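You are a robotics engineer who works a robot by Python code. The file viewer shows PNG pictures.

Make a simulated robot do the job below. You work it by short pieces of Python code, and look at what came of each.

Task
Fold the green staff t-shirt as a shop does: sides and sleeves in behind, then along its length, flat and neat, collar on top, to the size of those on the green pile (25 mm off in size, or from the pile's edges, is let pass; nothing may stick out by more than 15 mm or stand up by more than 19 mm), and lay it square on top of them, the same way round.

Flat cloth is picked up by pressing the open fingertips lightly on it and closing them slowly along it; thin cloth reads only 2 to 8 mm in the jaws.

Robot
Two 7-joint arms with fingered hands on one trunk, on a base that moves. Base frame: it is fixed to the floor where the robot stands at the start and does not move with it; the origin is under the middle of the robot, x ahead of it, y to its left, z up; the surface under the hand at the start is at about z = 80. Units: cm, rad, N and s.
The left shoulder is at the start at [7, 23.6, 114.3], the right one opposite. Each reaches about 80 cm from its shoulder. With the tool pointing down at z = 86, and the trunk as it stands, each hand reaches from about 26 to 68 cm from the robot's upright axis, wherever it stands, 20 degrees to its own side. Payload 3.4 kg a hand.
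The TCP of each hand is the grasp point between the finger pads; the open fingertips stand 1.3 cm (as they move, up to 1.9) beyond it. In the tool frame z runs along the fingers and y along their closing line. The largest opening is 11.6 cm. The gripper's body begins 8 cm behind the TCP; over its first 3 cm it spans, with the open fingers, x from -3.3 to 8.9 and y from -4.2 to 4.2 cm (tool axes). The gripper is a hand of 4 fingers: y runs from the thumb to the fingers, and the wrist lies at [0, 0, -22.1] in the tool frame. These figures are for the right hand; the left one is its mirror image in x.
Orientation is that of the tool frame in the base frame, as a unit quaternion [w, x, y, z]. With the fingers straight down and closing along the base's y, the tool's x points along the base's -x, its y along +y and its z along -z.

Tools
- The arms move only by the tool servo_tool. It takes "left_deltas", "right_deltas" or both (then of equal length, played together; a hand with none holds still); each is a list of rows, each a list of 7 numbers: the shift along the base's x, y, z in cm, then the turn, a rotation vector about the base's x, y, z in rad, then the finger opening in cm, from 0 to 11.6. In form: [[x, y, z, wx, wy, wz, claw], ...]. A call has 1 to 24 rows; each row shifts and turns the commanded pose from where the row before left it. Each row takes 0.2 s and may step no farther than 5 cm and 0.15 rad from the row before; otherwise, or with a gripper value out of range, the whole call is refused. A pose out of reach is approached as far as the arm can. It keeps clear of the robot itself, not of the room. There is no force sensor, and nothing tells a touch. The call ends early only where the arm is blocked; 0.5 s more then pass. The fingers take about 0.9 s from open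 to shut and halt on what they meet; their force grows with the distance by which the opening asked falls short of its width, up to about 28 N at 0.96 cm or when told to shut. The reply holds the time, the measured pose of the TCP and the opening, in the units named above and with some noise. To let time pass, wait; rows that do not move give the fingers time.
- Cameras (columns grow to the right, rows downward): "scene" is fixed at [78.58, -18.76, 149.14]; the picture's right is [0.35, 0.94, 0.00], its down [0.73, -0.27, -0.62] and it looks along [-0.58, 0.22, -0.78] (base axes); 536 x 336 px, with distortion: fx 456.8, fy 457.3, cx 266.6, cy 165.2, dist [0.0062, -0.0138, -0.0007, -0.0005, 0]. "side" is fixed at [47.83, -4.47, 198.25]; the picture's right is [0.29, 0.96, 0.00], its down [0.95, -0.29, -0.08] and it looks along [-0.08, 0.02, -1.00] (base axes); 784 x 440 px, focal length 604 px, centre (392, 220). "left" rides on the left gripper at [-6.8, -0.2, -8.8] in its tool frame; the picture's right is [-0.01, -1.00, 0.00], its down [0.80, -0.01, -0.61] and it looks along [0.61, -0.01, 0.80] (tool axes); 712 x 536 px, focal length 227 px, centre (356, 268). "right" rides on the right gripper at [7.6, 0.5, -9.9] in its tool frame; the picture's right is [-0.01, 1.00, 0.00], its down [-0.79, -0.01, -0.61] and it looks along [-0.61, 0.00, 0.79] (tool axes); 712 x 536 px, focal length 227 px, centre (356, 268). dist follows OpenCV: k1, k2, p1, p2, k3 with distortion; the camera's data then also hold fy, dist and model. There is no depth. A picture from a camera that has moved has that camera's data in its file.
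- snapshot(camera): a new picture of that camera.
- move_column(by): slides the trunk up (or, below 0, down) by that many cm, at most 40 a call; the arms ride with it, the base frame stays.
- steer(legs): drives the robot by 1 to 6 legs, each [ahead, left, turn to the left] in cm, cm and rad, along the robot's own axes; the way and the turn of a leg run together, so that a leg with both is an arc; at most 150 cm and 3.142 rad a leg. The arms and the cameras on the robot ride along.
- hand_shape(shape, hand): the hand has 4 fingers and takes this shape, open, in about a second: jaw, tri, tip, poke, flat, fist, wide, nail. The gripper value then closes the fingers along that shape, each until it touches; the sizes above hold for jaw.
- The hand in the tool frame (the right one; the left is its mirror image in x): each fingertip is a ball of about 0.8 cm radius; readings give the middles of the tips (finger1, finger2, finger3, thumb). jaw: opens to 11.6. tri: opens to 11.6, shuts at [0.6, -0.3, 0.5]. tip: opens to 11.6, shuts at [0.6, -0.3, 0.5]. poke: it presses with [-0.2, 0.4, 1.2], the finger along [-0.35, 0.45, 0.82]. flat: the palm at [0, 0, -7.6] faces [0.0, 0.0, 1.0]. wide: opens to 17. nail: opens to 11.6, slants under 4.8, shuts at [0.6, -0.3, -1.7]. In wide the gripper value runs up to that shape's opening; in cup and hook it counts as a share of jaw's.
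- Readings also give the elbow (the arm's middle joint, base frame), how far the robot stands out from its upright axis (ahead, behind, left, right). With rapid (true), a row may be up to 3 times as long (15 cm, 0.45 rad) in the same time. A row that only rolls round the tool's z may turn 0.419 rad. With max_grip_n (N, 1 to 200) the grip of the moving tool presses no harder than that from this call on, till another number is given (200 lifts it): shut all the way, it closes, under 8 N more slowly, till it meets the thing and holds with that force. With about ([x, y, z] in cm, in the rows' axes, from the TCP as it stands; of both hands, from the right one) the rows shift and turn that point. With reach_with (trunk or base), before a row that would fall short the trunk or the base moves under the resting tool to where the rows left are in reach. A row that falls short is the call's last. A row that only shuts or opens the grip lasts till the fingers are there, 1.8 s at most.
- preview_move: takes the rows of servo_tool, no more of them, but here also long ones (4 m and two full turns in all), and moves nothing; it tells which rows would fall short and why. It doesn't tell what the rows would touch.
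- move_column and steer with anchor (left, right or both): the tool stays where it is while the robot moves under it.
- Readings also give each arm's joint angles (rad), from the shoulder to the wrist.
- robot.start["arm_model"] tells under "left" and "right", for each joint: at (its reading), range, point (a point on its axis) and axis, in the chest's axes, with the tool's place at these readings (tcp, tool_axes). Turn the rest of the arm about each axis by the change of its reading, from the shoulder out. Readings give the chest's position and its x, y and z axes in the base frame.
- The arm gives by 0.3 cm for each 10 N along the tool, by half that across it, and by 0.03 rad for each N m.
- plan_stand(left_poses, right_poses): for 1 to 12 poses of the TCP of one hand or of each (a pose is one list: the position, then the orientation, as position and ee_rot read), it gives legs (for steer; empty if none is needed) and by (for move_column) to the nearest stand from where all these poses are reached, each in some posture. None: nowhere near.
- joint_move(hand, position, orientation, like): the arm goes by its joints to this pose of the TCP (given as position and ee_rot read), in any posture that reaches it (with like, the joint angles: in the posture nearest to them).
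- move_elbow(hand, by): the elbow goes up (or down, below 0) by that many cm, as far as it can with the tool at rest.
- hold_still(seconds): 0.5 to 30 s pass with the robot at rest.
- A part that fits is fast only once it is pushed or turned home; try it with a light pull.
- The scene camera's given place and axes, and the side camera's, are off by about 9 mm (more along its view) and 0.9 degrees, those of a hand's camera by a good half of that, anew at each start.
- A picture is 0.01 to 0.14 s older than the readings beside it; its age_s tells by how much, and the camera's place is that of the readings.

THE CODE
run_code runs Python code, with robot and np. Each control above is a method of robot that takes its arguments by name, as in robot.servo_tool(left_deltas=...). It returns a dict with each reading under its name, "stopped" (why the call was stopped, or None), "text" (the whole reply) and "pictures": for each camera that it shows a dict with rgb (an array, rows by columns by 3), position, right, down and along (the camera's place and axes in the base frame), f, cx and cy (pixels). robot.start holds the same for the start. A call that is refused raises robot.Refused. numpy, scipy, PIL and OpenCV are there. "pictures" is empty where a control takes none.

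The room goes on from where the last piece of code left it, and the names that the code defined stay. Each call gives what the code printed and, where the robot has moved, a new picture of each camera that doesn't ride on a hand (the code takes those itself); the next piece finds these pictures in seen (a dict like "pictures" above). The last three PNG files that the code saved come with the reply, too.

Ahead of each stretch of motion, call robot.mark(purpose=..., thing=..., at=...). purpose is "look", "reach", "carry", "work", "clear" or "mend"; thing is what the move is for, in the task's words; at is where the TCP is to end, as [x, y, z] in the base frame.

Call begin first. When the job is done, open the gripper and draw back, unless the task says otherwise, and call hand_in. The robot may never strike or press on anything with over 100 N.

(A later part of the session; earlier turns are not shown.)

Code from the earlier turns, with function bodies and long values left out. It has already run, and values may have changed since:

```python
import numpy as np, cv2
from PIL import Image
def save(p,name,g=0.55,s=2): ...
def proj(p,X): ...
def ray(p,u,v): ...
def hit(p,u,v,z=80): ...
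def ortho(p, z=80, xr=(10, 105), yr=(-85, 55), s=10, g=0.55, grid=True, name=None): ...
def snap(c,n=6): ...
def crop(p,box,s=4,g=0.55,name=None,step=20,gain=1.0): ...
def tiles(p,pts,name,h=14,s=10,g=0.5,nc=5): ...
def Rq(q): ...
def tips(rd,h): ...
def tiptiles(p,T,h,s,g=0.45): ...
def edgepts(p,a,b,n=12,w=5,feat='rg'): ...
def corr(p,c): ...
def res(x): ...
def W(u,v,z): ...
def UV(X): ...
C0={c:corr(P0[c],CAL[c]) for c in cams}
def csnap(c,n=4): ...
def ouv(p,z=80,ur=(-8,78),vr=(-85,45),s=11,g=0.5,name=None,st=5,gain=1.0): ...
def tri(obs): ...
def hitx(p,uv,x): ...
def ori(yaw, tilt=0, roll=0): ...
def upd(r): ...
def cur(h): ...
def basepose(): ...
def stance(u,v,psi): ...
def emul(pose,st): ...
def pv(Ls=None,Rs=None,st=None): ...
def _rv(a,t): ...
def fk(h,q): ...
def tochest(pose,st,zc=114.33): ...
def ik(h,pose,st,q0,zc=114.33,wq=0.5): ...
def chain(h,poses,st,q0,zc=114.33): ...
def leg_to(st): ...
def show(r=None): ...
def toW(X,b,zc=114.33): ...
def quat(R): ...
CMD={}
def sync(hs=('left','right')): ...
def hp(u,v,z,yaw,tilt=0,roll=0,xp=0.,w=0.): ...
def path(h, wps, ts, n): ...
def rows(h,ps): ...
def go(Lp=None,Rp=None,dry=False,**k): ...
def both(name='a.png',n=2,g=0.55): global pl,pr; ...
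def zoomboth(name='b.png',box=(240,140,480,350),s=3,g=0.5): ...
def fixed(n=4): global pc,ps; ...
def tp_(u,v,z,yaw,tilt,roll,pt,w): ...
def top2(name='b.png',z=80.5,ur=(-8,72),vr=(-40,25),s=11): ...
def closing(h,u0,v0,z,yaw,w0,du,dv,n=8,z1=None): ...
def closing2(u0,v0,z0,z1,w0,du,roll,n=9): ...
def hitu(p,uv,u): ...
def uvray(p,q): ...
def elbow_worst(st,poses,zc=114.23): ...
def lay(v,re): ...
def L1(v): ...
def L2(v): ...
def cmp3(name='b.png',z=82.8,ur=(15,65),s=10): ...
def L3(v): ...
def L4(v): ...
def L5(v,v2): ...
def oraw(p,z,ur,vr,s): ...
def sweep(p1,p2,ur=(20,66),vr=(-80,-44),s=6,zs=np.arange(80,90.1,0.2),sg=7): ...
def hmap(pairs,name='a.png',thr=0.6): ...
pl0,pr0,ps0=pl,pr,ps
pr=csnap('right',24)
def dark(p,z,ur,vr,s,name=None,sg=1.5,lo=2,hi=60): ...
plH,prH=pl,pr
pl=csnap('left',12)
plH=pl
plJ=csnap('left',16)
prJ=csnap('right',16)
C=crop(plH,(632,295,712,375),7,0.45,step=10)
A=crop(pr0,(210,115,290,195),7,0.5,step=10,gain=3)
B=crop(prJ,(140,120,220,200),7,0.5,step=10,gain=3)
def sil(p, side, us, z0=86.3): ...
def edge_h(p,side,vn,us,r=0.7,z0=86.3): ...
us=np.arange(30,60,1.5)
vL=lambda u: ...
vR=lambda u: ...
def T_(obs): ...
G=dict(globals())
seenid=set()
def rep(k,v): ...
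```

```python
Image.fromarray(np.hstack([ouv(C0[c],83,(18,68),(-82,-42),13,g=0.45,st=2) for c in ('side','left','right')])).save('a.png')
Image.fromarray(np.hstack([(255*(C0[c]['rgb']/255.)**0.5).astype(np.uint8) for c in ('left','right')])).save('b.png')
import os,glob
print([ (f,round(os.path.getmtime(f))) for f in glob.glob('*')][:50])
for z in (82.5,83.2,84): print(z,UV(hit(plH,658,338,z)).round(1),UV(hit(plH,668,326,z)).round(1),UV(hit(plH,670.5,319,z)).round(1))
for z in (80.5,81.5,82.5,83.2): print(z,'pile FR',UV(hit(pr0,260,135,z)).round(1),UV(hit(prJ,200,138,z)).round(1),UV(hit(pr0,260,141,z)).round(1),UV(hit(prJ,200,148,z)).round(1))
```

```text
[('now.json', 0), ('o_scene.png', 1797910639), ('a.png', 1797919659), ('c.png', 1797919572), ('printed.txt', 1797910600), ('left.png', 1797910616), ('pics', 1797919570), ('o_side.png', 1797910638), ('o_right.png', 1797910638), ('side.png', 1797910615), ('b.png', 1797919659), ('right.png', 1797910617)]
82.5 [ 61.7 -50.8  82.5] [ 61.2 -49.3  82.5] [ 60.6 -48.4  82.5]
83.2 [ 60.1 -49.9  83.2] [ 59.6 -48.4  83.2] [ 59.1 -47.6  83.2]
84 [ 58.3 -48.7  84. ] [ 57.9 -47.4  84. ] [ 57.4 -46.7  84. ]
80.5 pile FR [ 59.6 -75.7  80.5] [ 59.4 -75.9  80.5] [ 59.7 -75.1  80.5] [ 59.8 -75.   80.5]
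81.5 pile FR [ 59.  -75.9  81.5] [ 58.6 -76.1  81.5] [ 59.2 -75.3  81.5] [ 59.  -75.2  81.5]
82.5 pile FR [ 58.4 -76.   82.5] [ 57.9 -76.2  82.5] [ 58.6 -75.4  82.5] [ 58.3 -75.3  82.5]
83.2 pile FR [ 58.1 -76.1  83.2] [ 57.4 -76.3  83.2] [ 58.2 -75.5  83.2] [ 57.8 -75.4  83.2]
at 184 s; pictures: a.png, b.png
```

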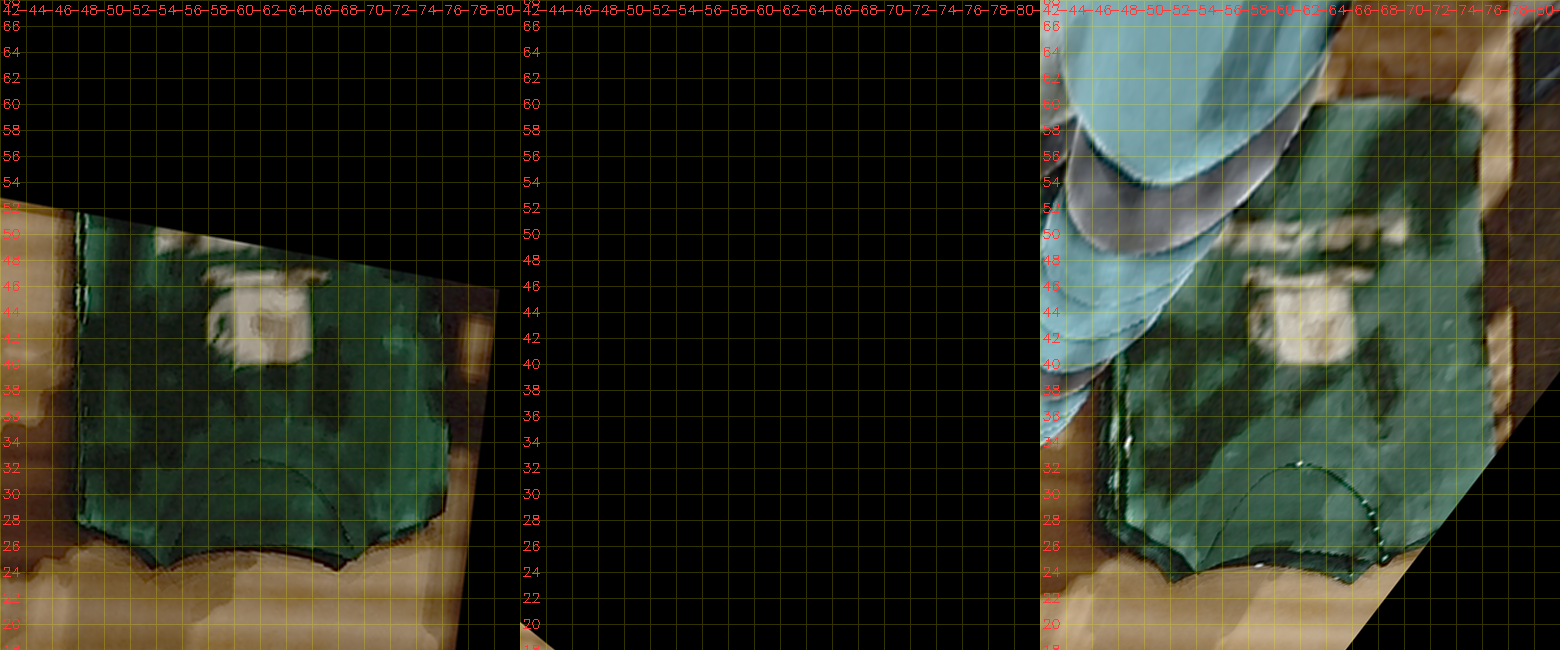

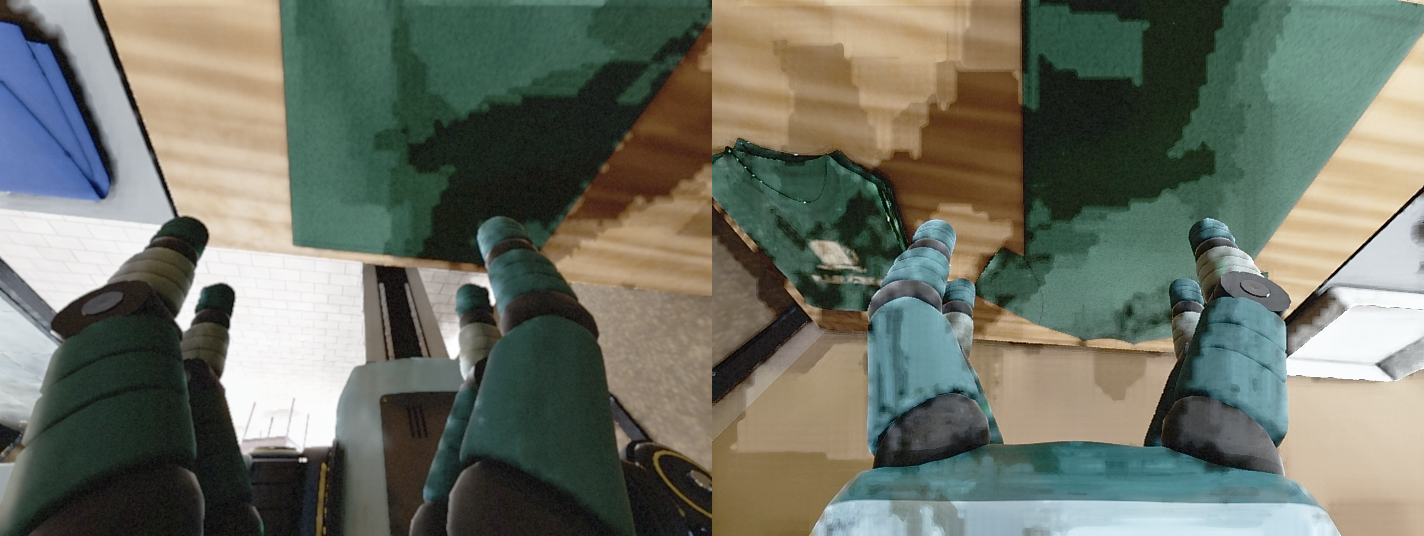

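```python
for nm,P_ in (('R center',hp(40.5,-65,85.5,90,0,0,w=2)),('R A',hp(43.25,-72.1,85.4,90,0,0,w=7.5)),('R 53',hp(53,-72.3,85.4,90,0,0,w=2.4)),('R 53 r-4',hp(53,-72.3,85.4,90,0,-4,w=2.4)),('R 56',hp(56,-72.5,85.4,90,0,-6,w=2.4)),('R 58',hp(58,-72.5,85.4,90,0,-12,w=0.5))):
    print(nm,pv(None,[P_])[:110],[(float(a),float(b)) for a,b in elbow_worst(basepose(),{'right':[P_]})[0]])
for nm,P_ in (('L 50',hp(50.3,-51.2,85.4,90,0,0,w=2.4)),('L 50 t-8',hp(50.3,-51.2,85.7,90,-8,0,w=2.4)),('L 53 t-10',hp(53,-51.2,85.7,90,-10,-4,w=2.4)),('L 56',hp(56,-51.4,85.7,90,-10,-10,w=1)),('L 58',hp(58,-51.4,85.7,90,-10,-16,w=0.5))):
    print(nm,pv([P_],None)[:110],[float(a) for a in elbow_worst(basepose(),{'left':[P_]})[0]], UV(P_[0]+P_[1].apply([0,0,-22.1])).round(1))
```

```text
R center every row is in reach [(44.0, -81.4)]
R A every row is in reach [(47.9, -81.8)]
R 53 every row is in reach [(57.4, -70.3)]
R 53 r-4 every row is in reach [(55.9, -73.8)]
R 56 every row is in reach [(58.1, -66.3)]
R 58 every row is in reach [(57.8, -68.8)]
L 50 every row is in reach [56.1] [ 50.3 -51.2 108. ]
L 50 t-8 every row is in reach [54.1] [ 50.3 -48.1 108.1]
L 53 t-10 every row is in reach [54.5] [ 51.4 -47.3 107.9]
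L 56 every row is in reach [55.2] [ 52.1 -47.5 107.6]
L 58 every row is in reach [55.1] [ 51.8 -47.6 107.1]
at 184 s; pictures: scene, side
```

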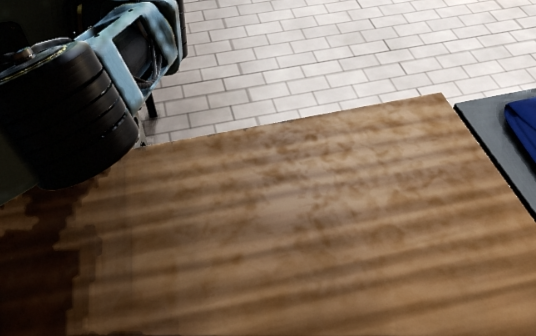

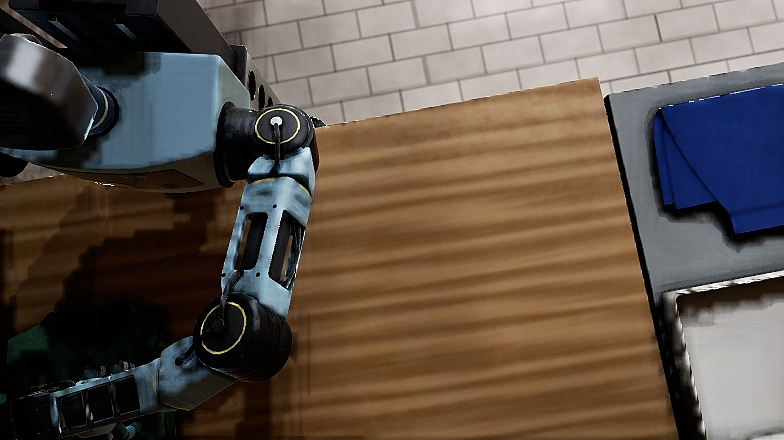

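```python
robot.mark(purpose='work',thing='green staff t-shirt (pat it flat on the pile)',at=[float(a) for a in hp(43.25,-72.1,85.45,90)[0]])
Rw=[hp(40.6,-65.3,89.6,90,0,-1,w=2),hp(40.5,-65.1,85.6,90,0,0,w=2),hp(40.5,-65.1,85.6,90,0,0,w=2),hp(40.6,-65.4,89.0,90,0,0,w=2),hp(43.2,-72.0,89.3,90,0,0,w=7.5),hp(43.25,-72.1,85.45,90,0,0,w=7.5),hp(43.25,-72.1,85.45,90,0,0,w=7.5)]
Rp=path('right',Rw,np.array([5,9,10,13,17,21,23])/23,23)
Lw=[CMD['left'],hp(50.2,-51.0,89.3,90,-4,-1,w=2.4),hp(50.3,-51.1,85.5,90,-4,0,w=2.4),hp(50.3,-51.1,85.5,90,-4,0,w=2.4)]
Lp=path('left',Lw,np.array([10,17,21,23])/23,23)
go(Lp,Rp,dry=True); print(min(float(a[1]) for a in elbow_worst(basepose(),{'right':Rp})[0]))
go(Lp,Rp)
both('a.png',4,0.5)
plK,prK=pl,pr
print(UV(pl['position']),UV(pr['position']))
Image.fromarray(np.hstack([ouv(plK,85,(30,68),(-58,-43),24,g=0.42,st=2),ouv(prK,85,(30,68),(-80,-65),24,g=0.5,st=2,gain=3)])).save('c.png')
```

```text
left max step 2.19 0.014
right max step 2.63 0.014
every row is in reach
-83.4
t 189.0 stopped None base uv [ -3.9 -36.1] psi -13.5 chest z 114.24
left [ 50.28 -51.23  86.26] w 2.23 q [ 1.65 -0.04 -1.98  0.87 -1.2   1.25  1.08] elb [ 34. -25. 115.]
   tips [[48.38, -49.4, 85.73], [48.3, -53.14, 85.89], [52.26, -53.25, 85.9], [52.27, -49.34, 85.67]]
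right [ 43.14 -72.07  86.16] w 7.62 q [ 1.81  0.69 -2.11  1.43 -1.33  1.23  0.42] elb [ 16. -81. 118.]
   tips [[38.63, -73.96, 85.71], [38.65, -70.14, 85.75], [47.69, -70.16, 85.67], [47.71, -73.9, 85.62]]
  err left [-0.03 -0.16  0.26] [-0.002  0.003  0.005]
  err right [-0.11  0.05  0.21] [-0.008  0.003  0.001]
[ 50.6802204  -42.84711912  95.1798237 ] [ 42.84017095 -79.55879145  94.73195193]
at 189 s; pictures: scene, side, a.png, c.png
```

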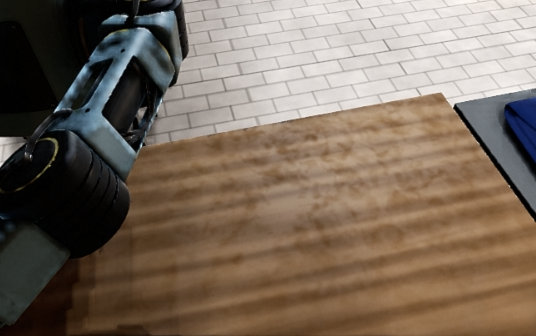

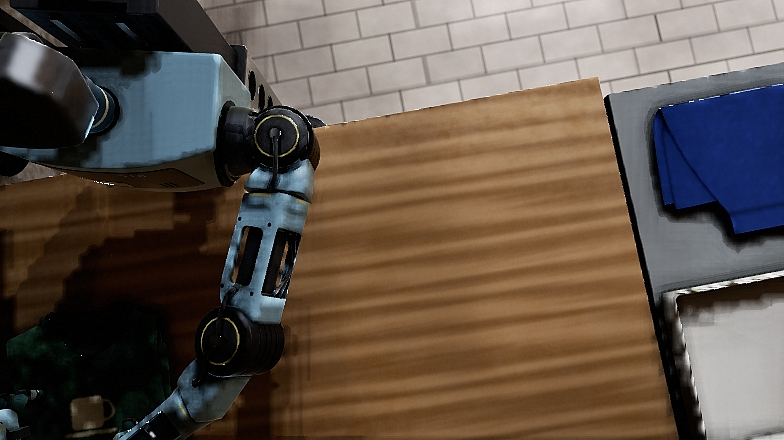

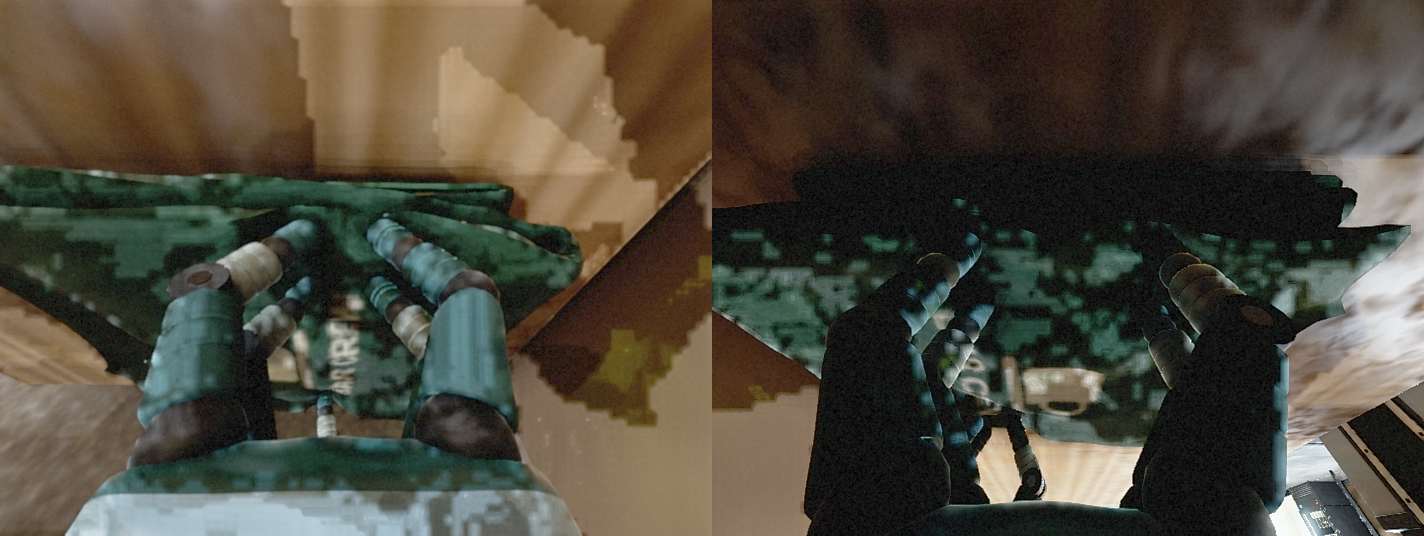

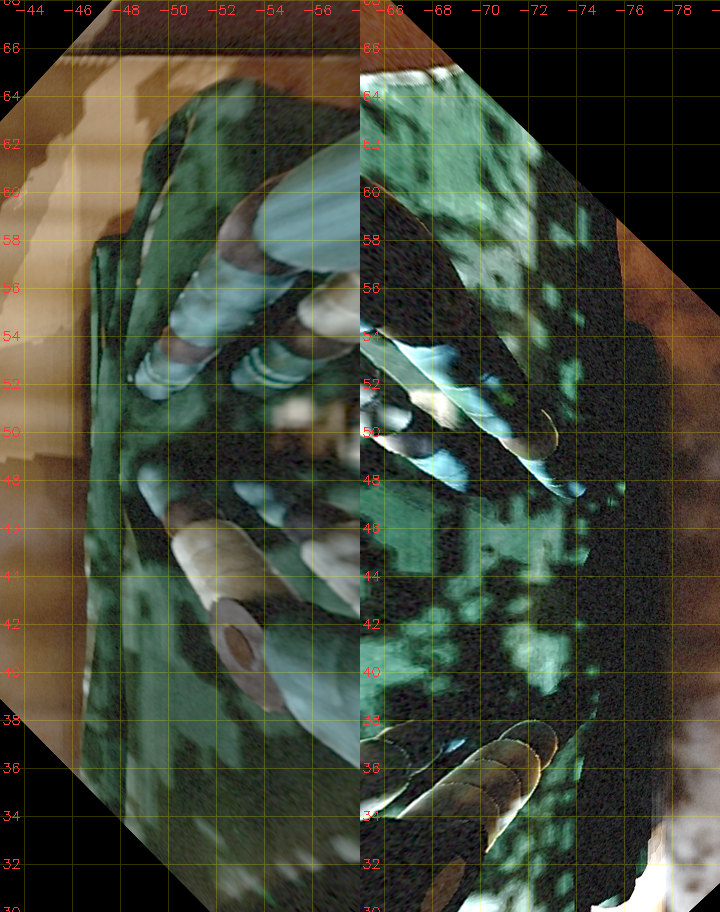

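```python
robot.mark(purpose='work',thing='green staff t-shirt (pat it flat on the pile)',at=[float(a) for a in hp(58.3,-72.6,85.7,90,0,-16)[0]])
Rw=[hp(43.4,-72.1,89.2,90,0,0,w=7.5),hp(52.8,-72.3,89.8,90,0,-4,w=2.4),hp(52.9,-72.3,85.5,90,0,-4,w=2.4),hp(52.9,-72.3,85.5,90,0,-4,w=2.4),hp(53.2,-72.3,89.4,90,0,-5,w=2.4),hp(58.2,-72.6,89.8,90,0,-16,w=0.4),hp(58.3,-72.6,85.65,90,0,-16,w=0.4),hp(58.3,-72.6,85.65,90,0,-16,w=0.4)]
Lw=[hp(50.4,-51.1,89.2,90,-4,0,w=2.4),hp(55.1,-51.4,89.8,90,-7,-8,w=0.4),hp(55.2,-51.4,85.75,90,-7,-8,w=0.4),hp(55.2,-51.4,85.75,90,-7,-8,w=0.4),hp(55.4,-51.4,89.6,90,-7,-9,w=0.4),hp(58.5,-51.8,90.0,90,-7,-17,w=0.4),hp(58.6,-51.8,85.9,90,-7,-17,w=0.4),hp(58.6,-51.8,85.9,90,-7,-17,w=0.4)]
ts=np.array([3,7,11,12,15,18,22,24])/24
Rp=path('right',Rw,ts,24); Lp=path('left',Lw,ts,24)
go(Lp,Rp,dry=True); ew=elbow_worst(basepose(),{'right':Rp})[0]; print(max(float(a[0]) for a in ew),min(float(a[1]) for a in ew))
go(Lp,Rp)
both('a.png',4,0.5)
plL,prL=pl,pr
print(UV(pl['position']),UV(pr['position']))
Image.fromarray(np.hstack([ouv(plL,84.5,(40,68),(-60,-43),28,g=0.42,st=2),ouv(prL,84.5,(40,68),(-80,-63),28,g=0.5,st=2,gain=3)])).save('c.png')
```

```text
left max step 1.80 0.047
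right max step 3.20 0.064
every row is in reach
56.6 -82.0
t 194.5 stopped None base uv [ -3.9 -36.1] psi -13.5 chest z 114.24
left [ 58.49 -51.86  86.48] w 0.34 q [ 1.63 -0.09 -2.04  0.73 -1.37  1.05  1.08] elb [ 33. -26. 114.]
   tips [[57.69, -50.02, 85.6], [57.76, -53.85, 85.93], [59.62, -53.75, 86.57], [59.67, -49.95, 86.1]]
right [ 58.19 -72.59  86.25] w 0.36 q [ 1.59  0.32 -1.95  0.7  -1.31  1.07  0.11] elb [ 22. -73. 114.]
   tips [[57.45, -74.46, 85.65], [57.53, -70.74, 85.6], [59.27, -70.7, 86.05], [59.31, -74.57, 86.05]]
  err left [ 0.02 -0.12  0.11] [-0.005  0.006 -0.004]
  err right [0.03 0.01 0.12] [-0.006  0.005  0.003]
[ 56.04023319 -43.03952405  94.89719444] [ 55.56045626 -80.24933306  94.49738264]
at 194 s; pictures: scene, side, a.png, c.png
```

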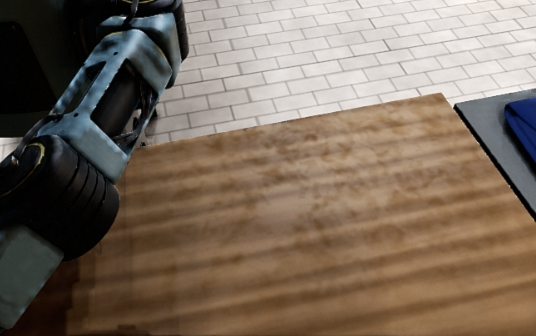

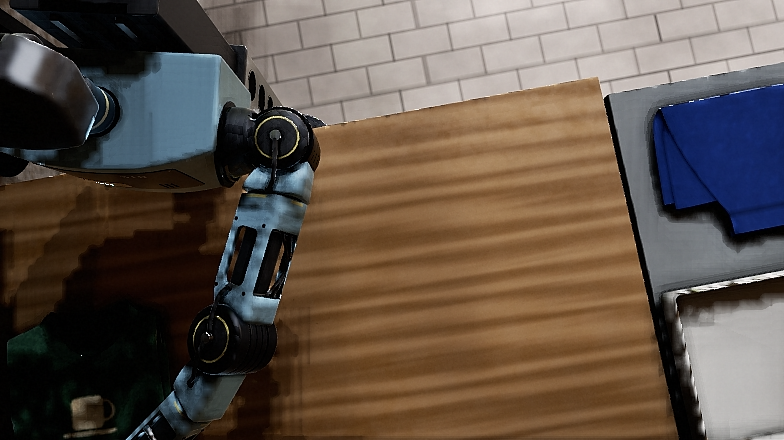

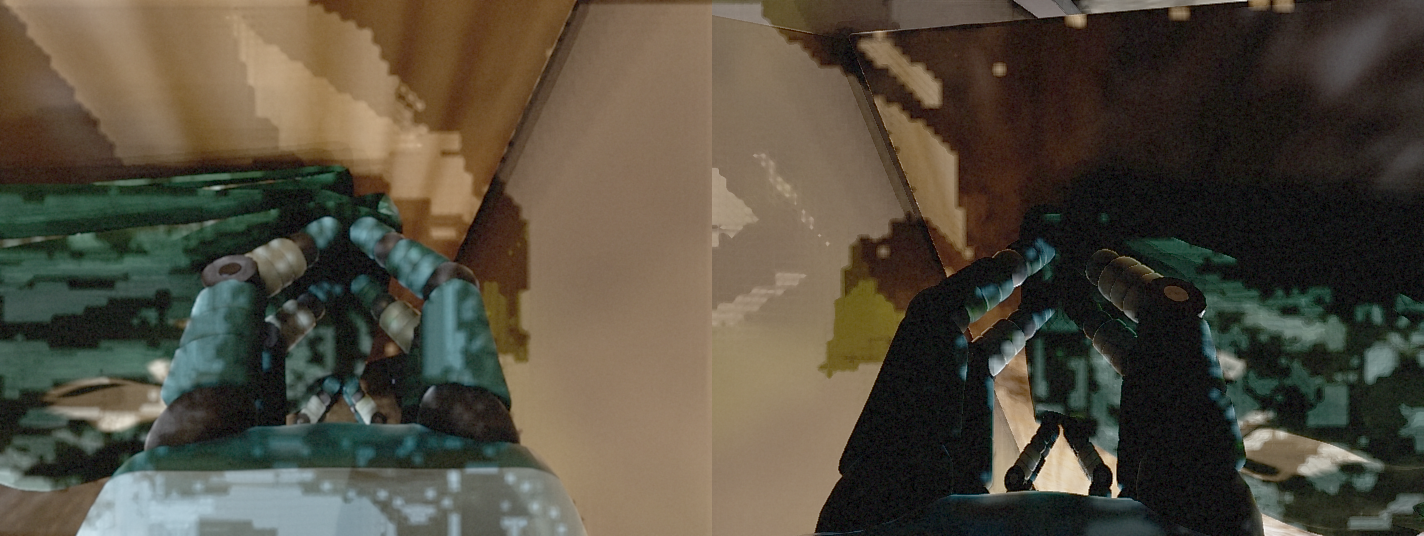

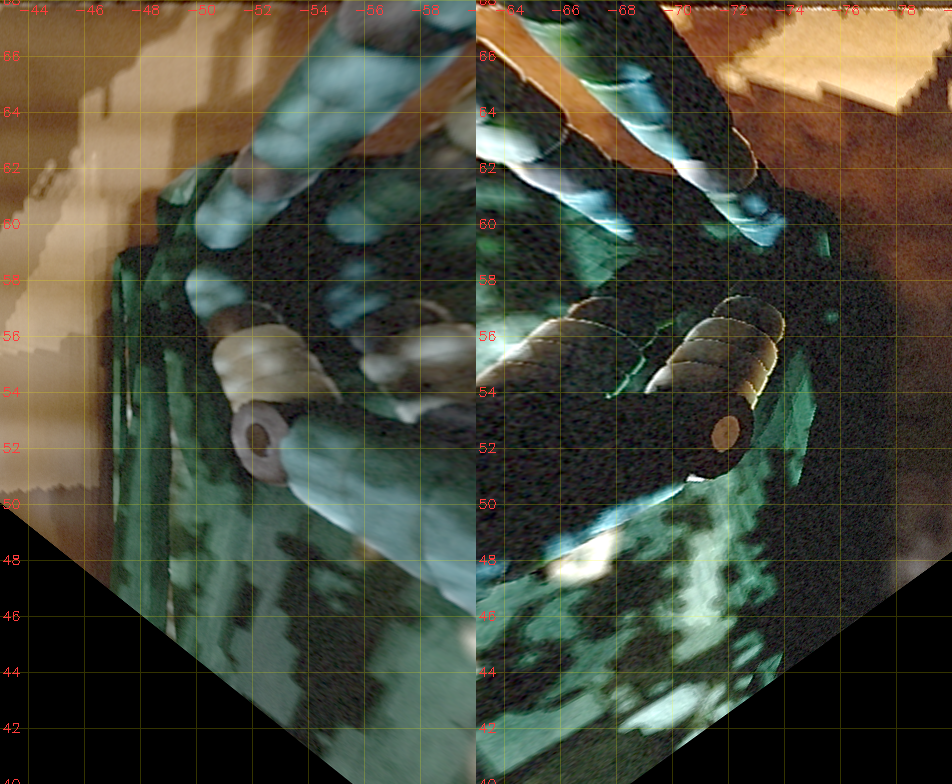

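```python
Lw=[hp(58.5,-51.8,89.3,90,-7,-17,w=0.6),hp(52,-51.2,95.5,90,-2,-10,w=9)]
Rw=[hp(58.2,-72.6,89.2,90,0,-16,w=0.6),hp(52,-72.0,95.5,90,0,-12,w=9)]
robot.mark(purpose='clear',thing='green staff t-shirt',at=[float(a) for a in Rw[-1][0]])
Rp=path('right',Rw,[0.4,1],9); Lp=path('left',Lw,[0.4,1],9)
go(Lp,Rp)
both('a.png',12,0.5)
plM,prM=pl,pr; ps=csnap('side',12); psM=ps
print(UV(pl['position']),UV(pr['position']))
Image.fromarray(np.hstack([ouv(p,86.3,(22,66),(-80,-44),20,g=0.42,st=2) for p in (plM,prM)])).save('b.png')
HM=hmap([(plM,prM),(psM,prM)],'c.png',thr=0.55)
us=np.arange(30,62,1.5)
print('L now',edge_h(prM,'L',vL,us).round(1).tolist())
print('R now',edge_h(plM,'R',vR,us).round(1).tolist())
```

```text
t 197.4 stopped None base uv [ -3.9 -36.1] psi -13.5 chest z 114.23
left [ 51.9  -51.28  96.01] w 8.98 q [ 1.89 -0.02 -1.99  1.   -1.22  1.3   1.19] elb [ 33. -24. 122.]
   tips [[46.79, -49.42, 94.69], [46.71, -53.28, 94.74], [57.29, -53.14, 96.55], [57.21, -49.3, 96.31]]
right [ 51.82 -72.02  95.98] w 9.01 q [ 1.9   0.57 -2.02  1.2  -1.29  1.24  0.32] elb [ 17. -78. 121.]
   tips [[46.7, -73.95, 94.53], [46.74, -70.15, 94.48], [57.08, -70.14, 96.55], [57.07, -73.73, 96.56]]
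  err left [-0.02 -0.1   0.02] [0.    0.004 0.006]
  err right [-0.08 -0.01 -0.01] [-0.009  0.004  0.001]
[ 50.80461357 -43.32702581 104.98213621] [ 49.80647733 -79.50719972 104.18459518]
L now [[nan, nan], [nan, nan], [nan, nan], [nan, nan], [nan, nan], [nan, nan], [39.2, 86.7], [40.4, 86.1], [41.9, 86.0], [43.4, 86.1], [45.0, 86.3], [46.5, 86.4], [48.0, 86.3], [49.5, 86.3], [51.0, 86.4], [52.5, 86.4], [54.0, 86.4], [55.5, 86.5], [56.9, 86.5], [58.5, 86.3], [59.9, 86.5], [61.3, 86.6]]
R now [[nan, nan], [nan, nan], [nan, nan], [nan, nan], [37.6, 88.3], [38.1, 87.1], [39.7, 87.5], [41.2, 87.6], [42.4, 87.2], [43.9, 87.4], [45.3, 87.4], [46.9, 87.9], [48.3, 88.0], [49.6, 87.2], [51.0, 87.3], [52.4, 87.5], [53.8, 87.7], [55.1, 87.9], [56.5, 87.9], [57.8, 88.0], [59.1, 88.1], [60.8, 87.5]]
at 197 s; pictures: scene, side, a.png, b.png, c.png
```

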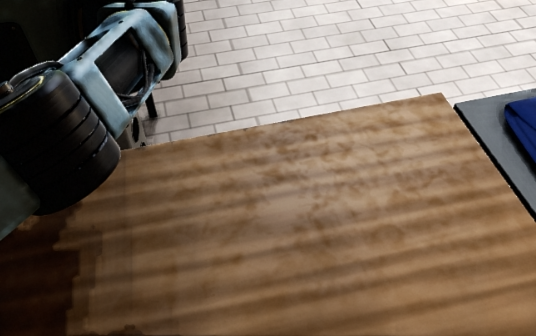

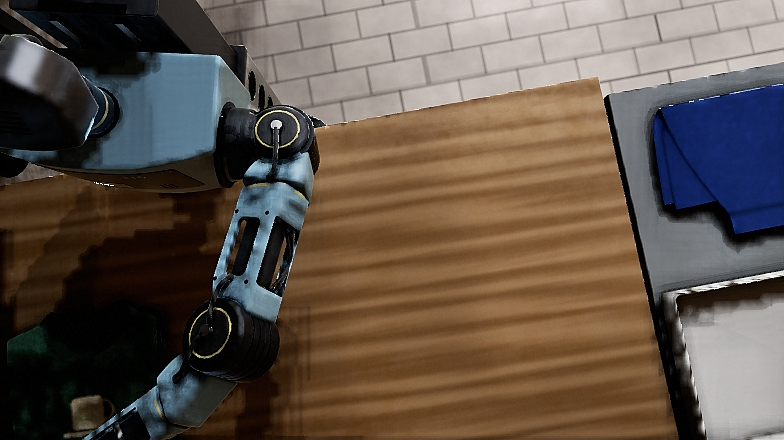

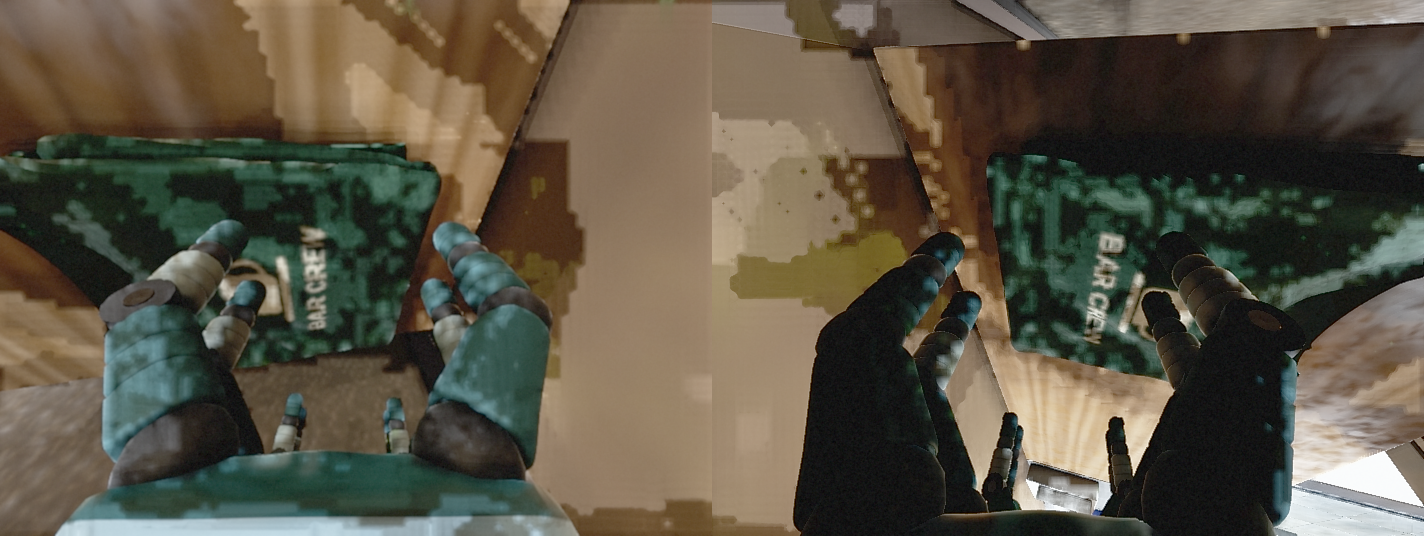

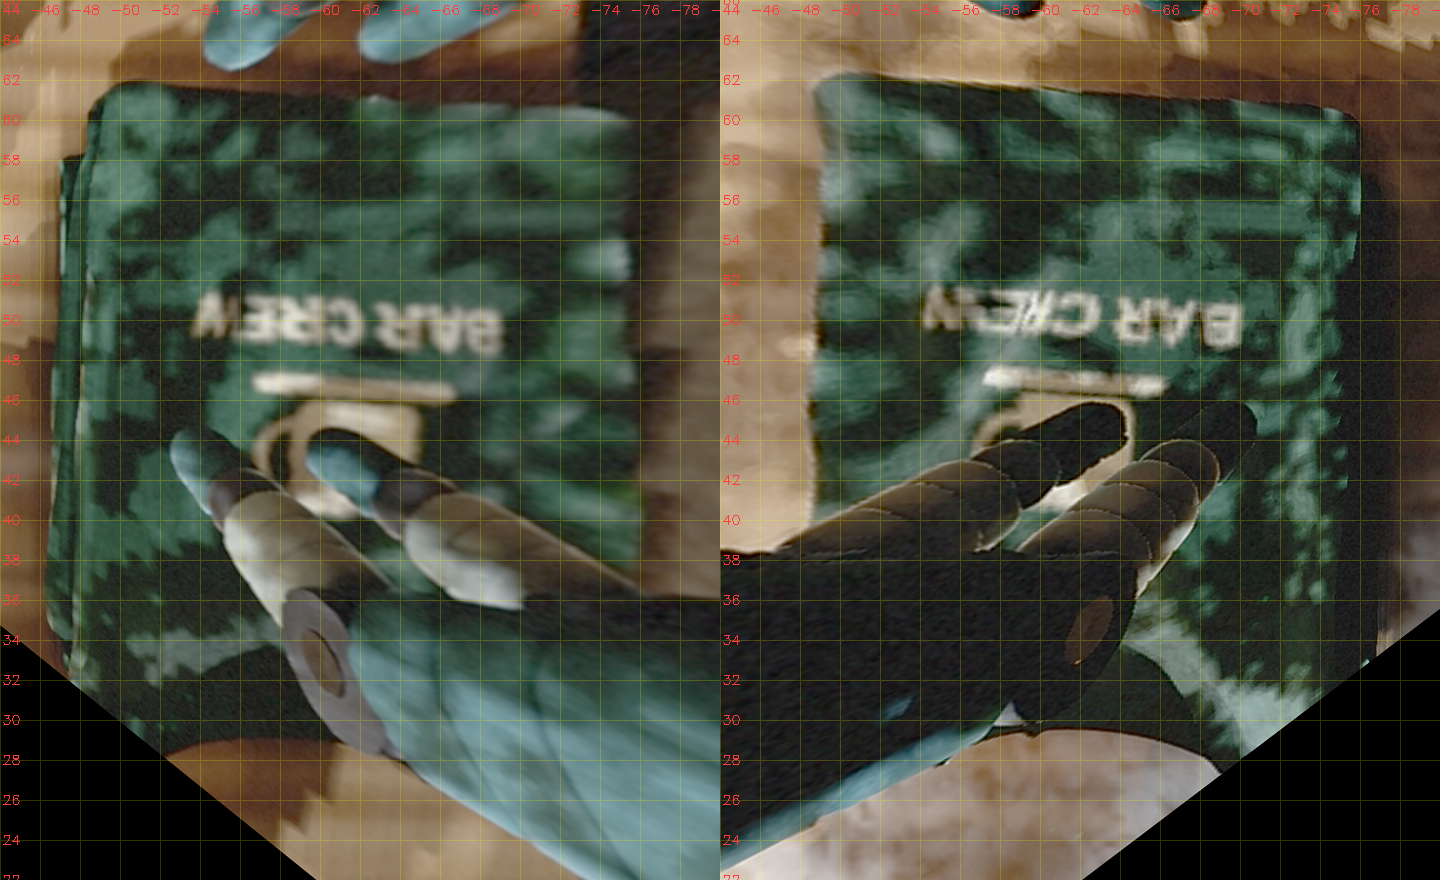

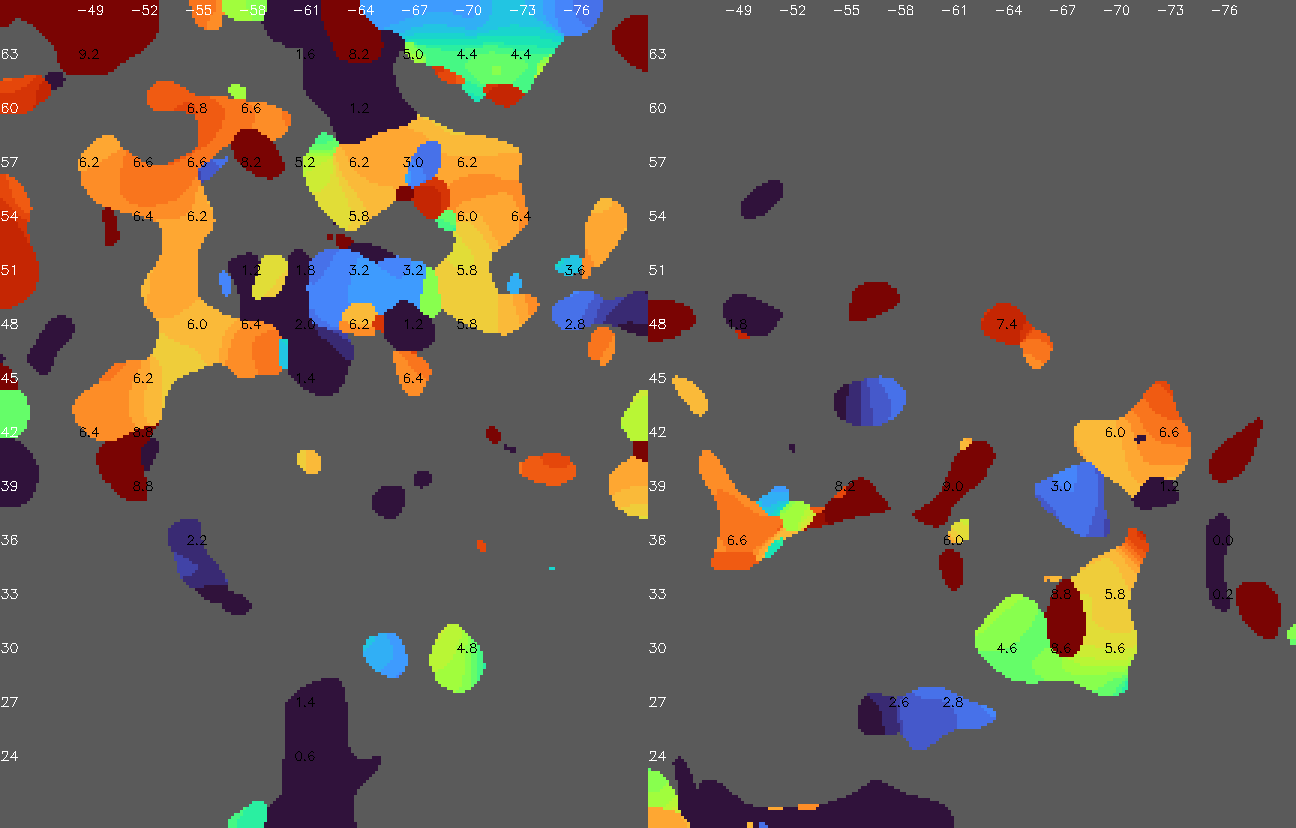

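```python
Rw=[hp(43.4,-72.6,89.8,90,0,-1,w=2.8),hp(43.2,-72.6,85.35,90,0,0,w=2.8),hp(43.2,-72.6,85.35,90,0,0,w=2.8),hp(43.0,-72.6,89.0,90,0,0,w=2.8),hp(34.4,-72.3,89.3,90,0,-6,w=3.2),hp(34.2,-72.3,85.2,90,0,-6,w=3.2),hp(34.2,-72.3,85.2,90,0,-6,w=3.2)]
ts=np.array([5,9,11,14,18,22,24])/24
Rp=path('right',Rw,ts,24)
Lw=[hp(39,-51,96,90,0,-5,w=9),hp(39,-51,96,90,0,-5,w=9)]
Lp=path('left',Lw,[0.5,1],24)
go(Lp,Rp,dry=True); ew=elbow_worst(basepose(),{'right':Rp})[0]; print(max(float(a[0]) for a in ew),min(float(a[1]) for a in ew))
```

```text
left max step 1.62 0.008
right max step 2.94 0.038
every row is in reach
49.8 -86.9
at 197 s; pictures: scene, side
```

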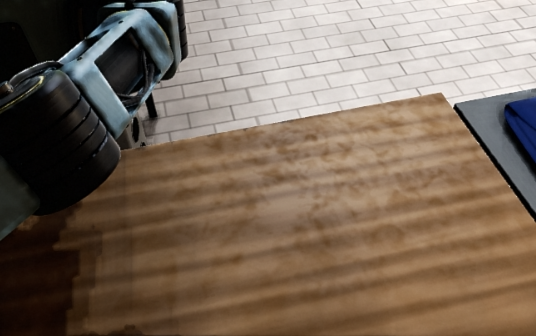

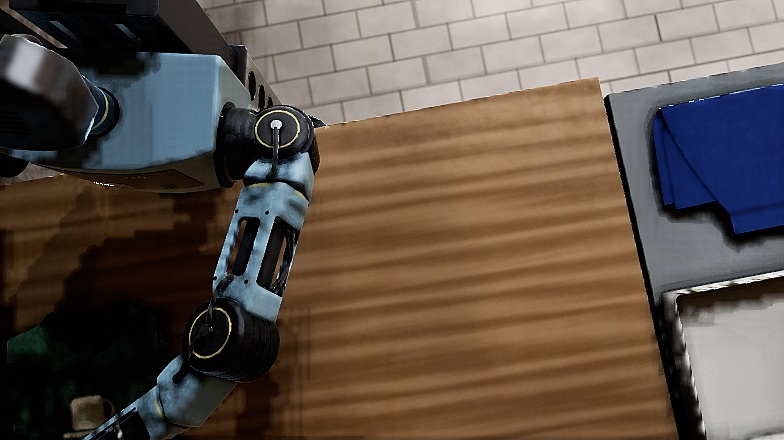

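```python
A=[ouv(plL,83,(54,66),(-56,-44),36,g=0.45,st=1),ouv(plM,83,(54,66),(-56,-44),36,g=0.45,st=1),ouv(plK,83,(54,66),(-56,-44),36,g=0.45,st=1)]
B=[ouv(prL,83,(54,66),(-80,-68),36,g=0.55,st=1,gain=6),ouv(prM,83,(54,66),(-80,-68),36,g=0.55,st=1,gain=6),ouv(C0['right'],83,(54,66),(-80,-68),36,g=0.45,st=1)]
Image.fromarray(np.vstack([np.hstack(A),np.hstack(B)])).save('a.png')
ouv(C0['right'],83,(44,66),(-80,-54),36,g=0.45,st=2,name='b.png');
```

```text
at 197 s; pictures: a.png, b.png
```

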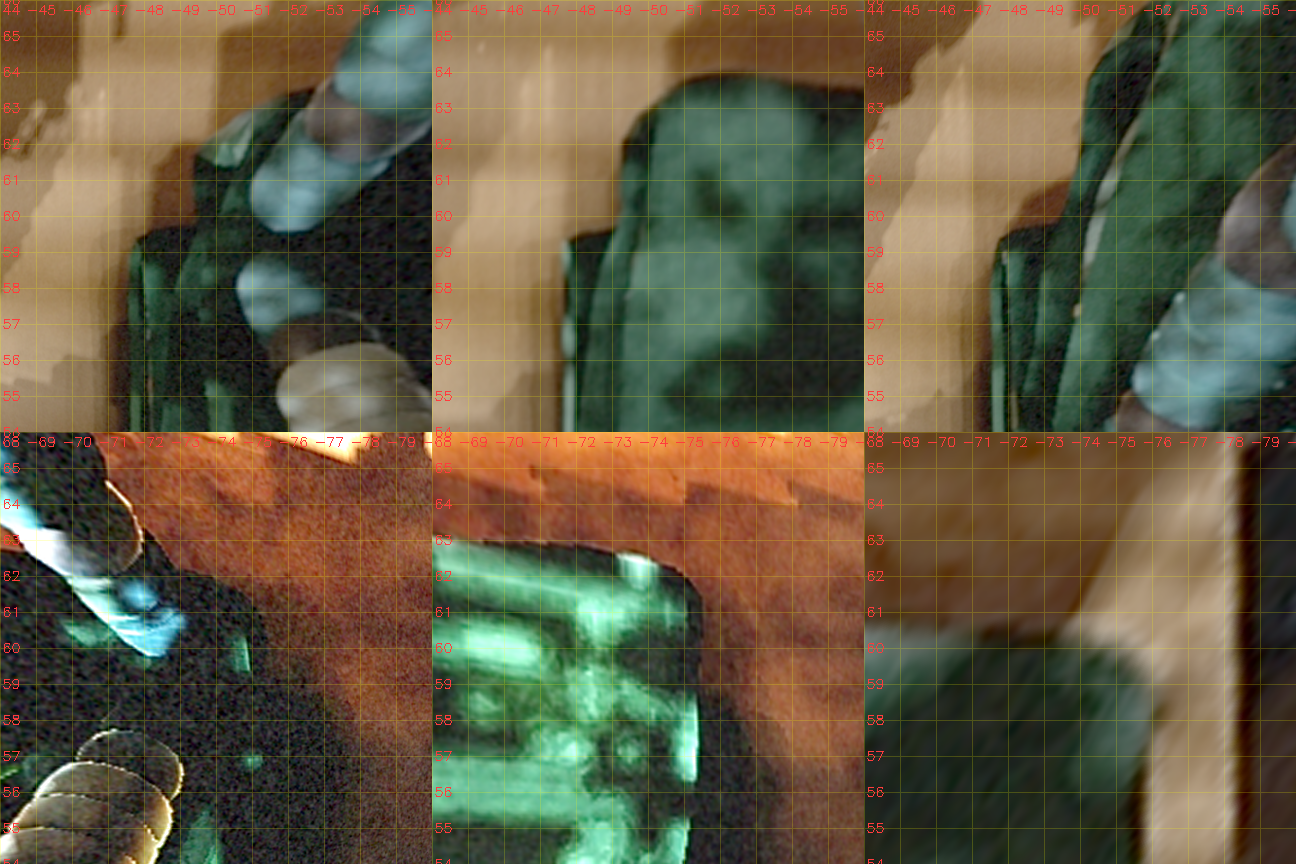

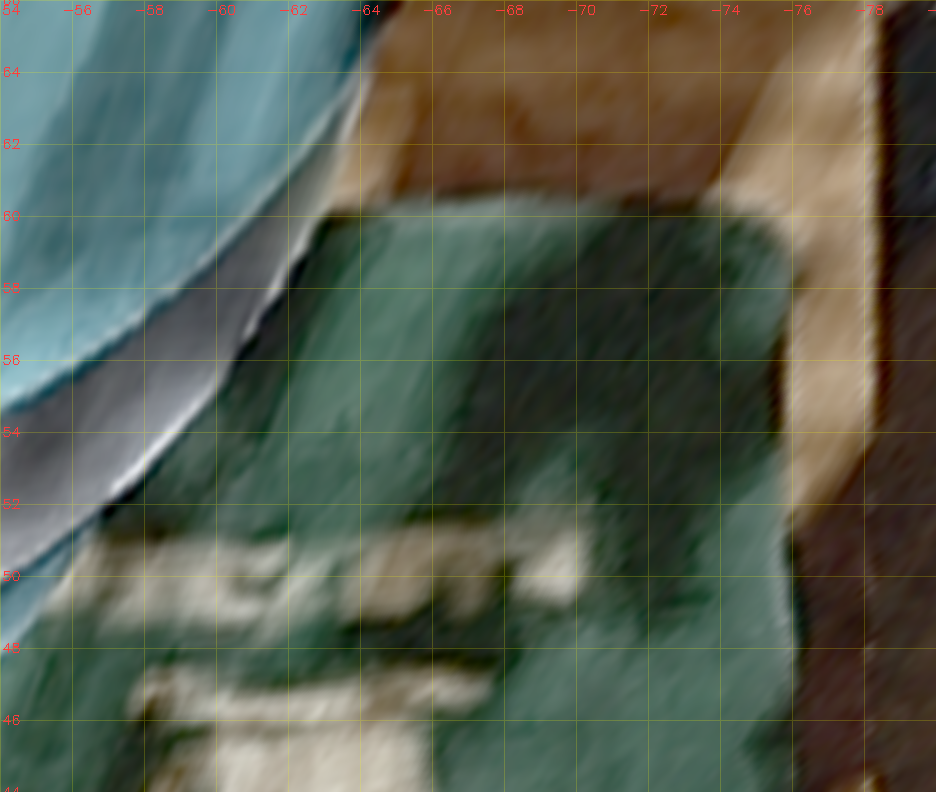

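```python
Rw=[hp(43.4,-72.6,89.8,90,0,-1,w=2.8),hp(43.2,-72.6,85.35,90,0,0,w=2.8),hp(43.2,-72.6,85.35,90,0,0,w=2.8),hp(43.0,-72.6,89.0,90,0,0,w=2.8),hp(34.8,-72.2,89.3,90,0,-4,w=3.2),hp(34.6,-72.2,85.25,90,0,-4,w=3.2),hp(34.6,-72.2,85.25,90,0,-4,w=3.2)]
Rp=path('right',Rw,ts,24)
Lw=[hp(38,-51,96,90,0,-4,w=9),hp(38,-51,96,90,0,-4,w=9)]
Lp=path('left',Lw,[0.5,1],24)
ew=elbow_worst(basepose(),{'right':Rp})[0]; print(min(float(a[1]) for a in ew))
robot.mark(purpose='work',thing='green staff t-shirt (pat it flat on the pile)',at=[float(a) for a in Rw[-1][0]])
go(Lp,Rp)
both('a.png',4,0.5)
Rw=[hp(34.6,-72.2,88.8,90,0,-4,w=3.2),hp(38.5,-71.5,96,90,0,-3,w=9)]
Rp=path('right',Rw,[0.45,1],7)
ew=elbow_worst(basepose(),{'right':Rp})[0]; print(min(float(a[1]) for a in ew))
robot.mark(purpose='clear',thing='green staff t-shirt',at=[float(a) for a in Rw[-1][0]])
go(None,Rp)
both('a.png',16,0.5)
plN,prN=pl,pr; ps=csnap('side',12); psN=ps
print(UV(pl['position']),UV(pr['position']))
Image.fromarray(np.hstack([ouv(p,86.3,(22,66),(-80,-44),20,g=0.42,st=2) for p in (plN,prN)])).save('b.png')
HN=hmap([(plN,prN),(psN,prN)],'c.png',thr=0.55)
```

```text
-86.6
t 203.7 stopped None base uv [ -3.9 -36.1] psi -13.5 chest z 114.14
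left [ 37.96 -51.05  96.49] w 8.98 q [ 2.02  0.06 -1.92  1.51 -1.16  1.31  1.55] elb [ 33. -21. 125.]
   tips [[32.64, -49.21, 95.71], [32.66, -52.98, 95.71], [43.37, -52.95, 96.41], [43.29, -49.1, 96.3]]
right [ 34.5  -72.15  86.01] w 2.5 q [ 1.91  1.02 -2.16  1.92 -1.55  1.19  0.61] elb [  8. -86. 118.]
   tips [[32.87, -74.14, 85.58], [33.07, -70.33, 85.61], [36.14, -70.25, 85.89], [36.37, -74.02, 85.83]]
  err left [-0.01 -0.05 -0.01] [-0.003  0.003  0.002]
  err right [-0.06  0.06  0.26] [-0.005  0.012  0.001]
-86.6
t 205.9 stopped None base uv [ -3.9 -36.1] psi -13.5 chest z 114.2
left [ 38.   -51.11  96.46] w 8.98 q [ 2.02  0.06 -1.92  1.51 -1.16  1.3   1.55] elb [ 33. -21. 125.]
   tips [[32.68, -49.28, 95.69], [32.69, -53.05, 95.69], [43.4, -53.01, 96.37], [43.33, -49.16, 96.26]]
right [ 38.41 -71.56  96.54] w 8.98 q [ 2.05  0.91 -2.04  1.75 -1.33  1.4   0.53] elb [  9. -84. 122.]
   tips [[33.26, -73.48, 95.72], [33.26, -69.61, 95.77], [43.68, -69.62, 96.33], [43.74, -73.48, 96.41]]
  err left [ 0.02 -0.12 -0.04] [-0.001  0.005  0.002]
  err right [-0.07 -0.05  0.04] [0.    0.004 0.001]
[ 38.04746332 -43.59366132 105.23159944] [ 37.70508524 -78.99799631 104.80537555]
at 206 s; pictures: scene, side, a.png, b.png, c.png
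```

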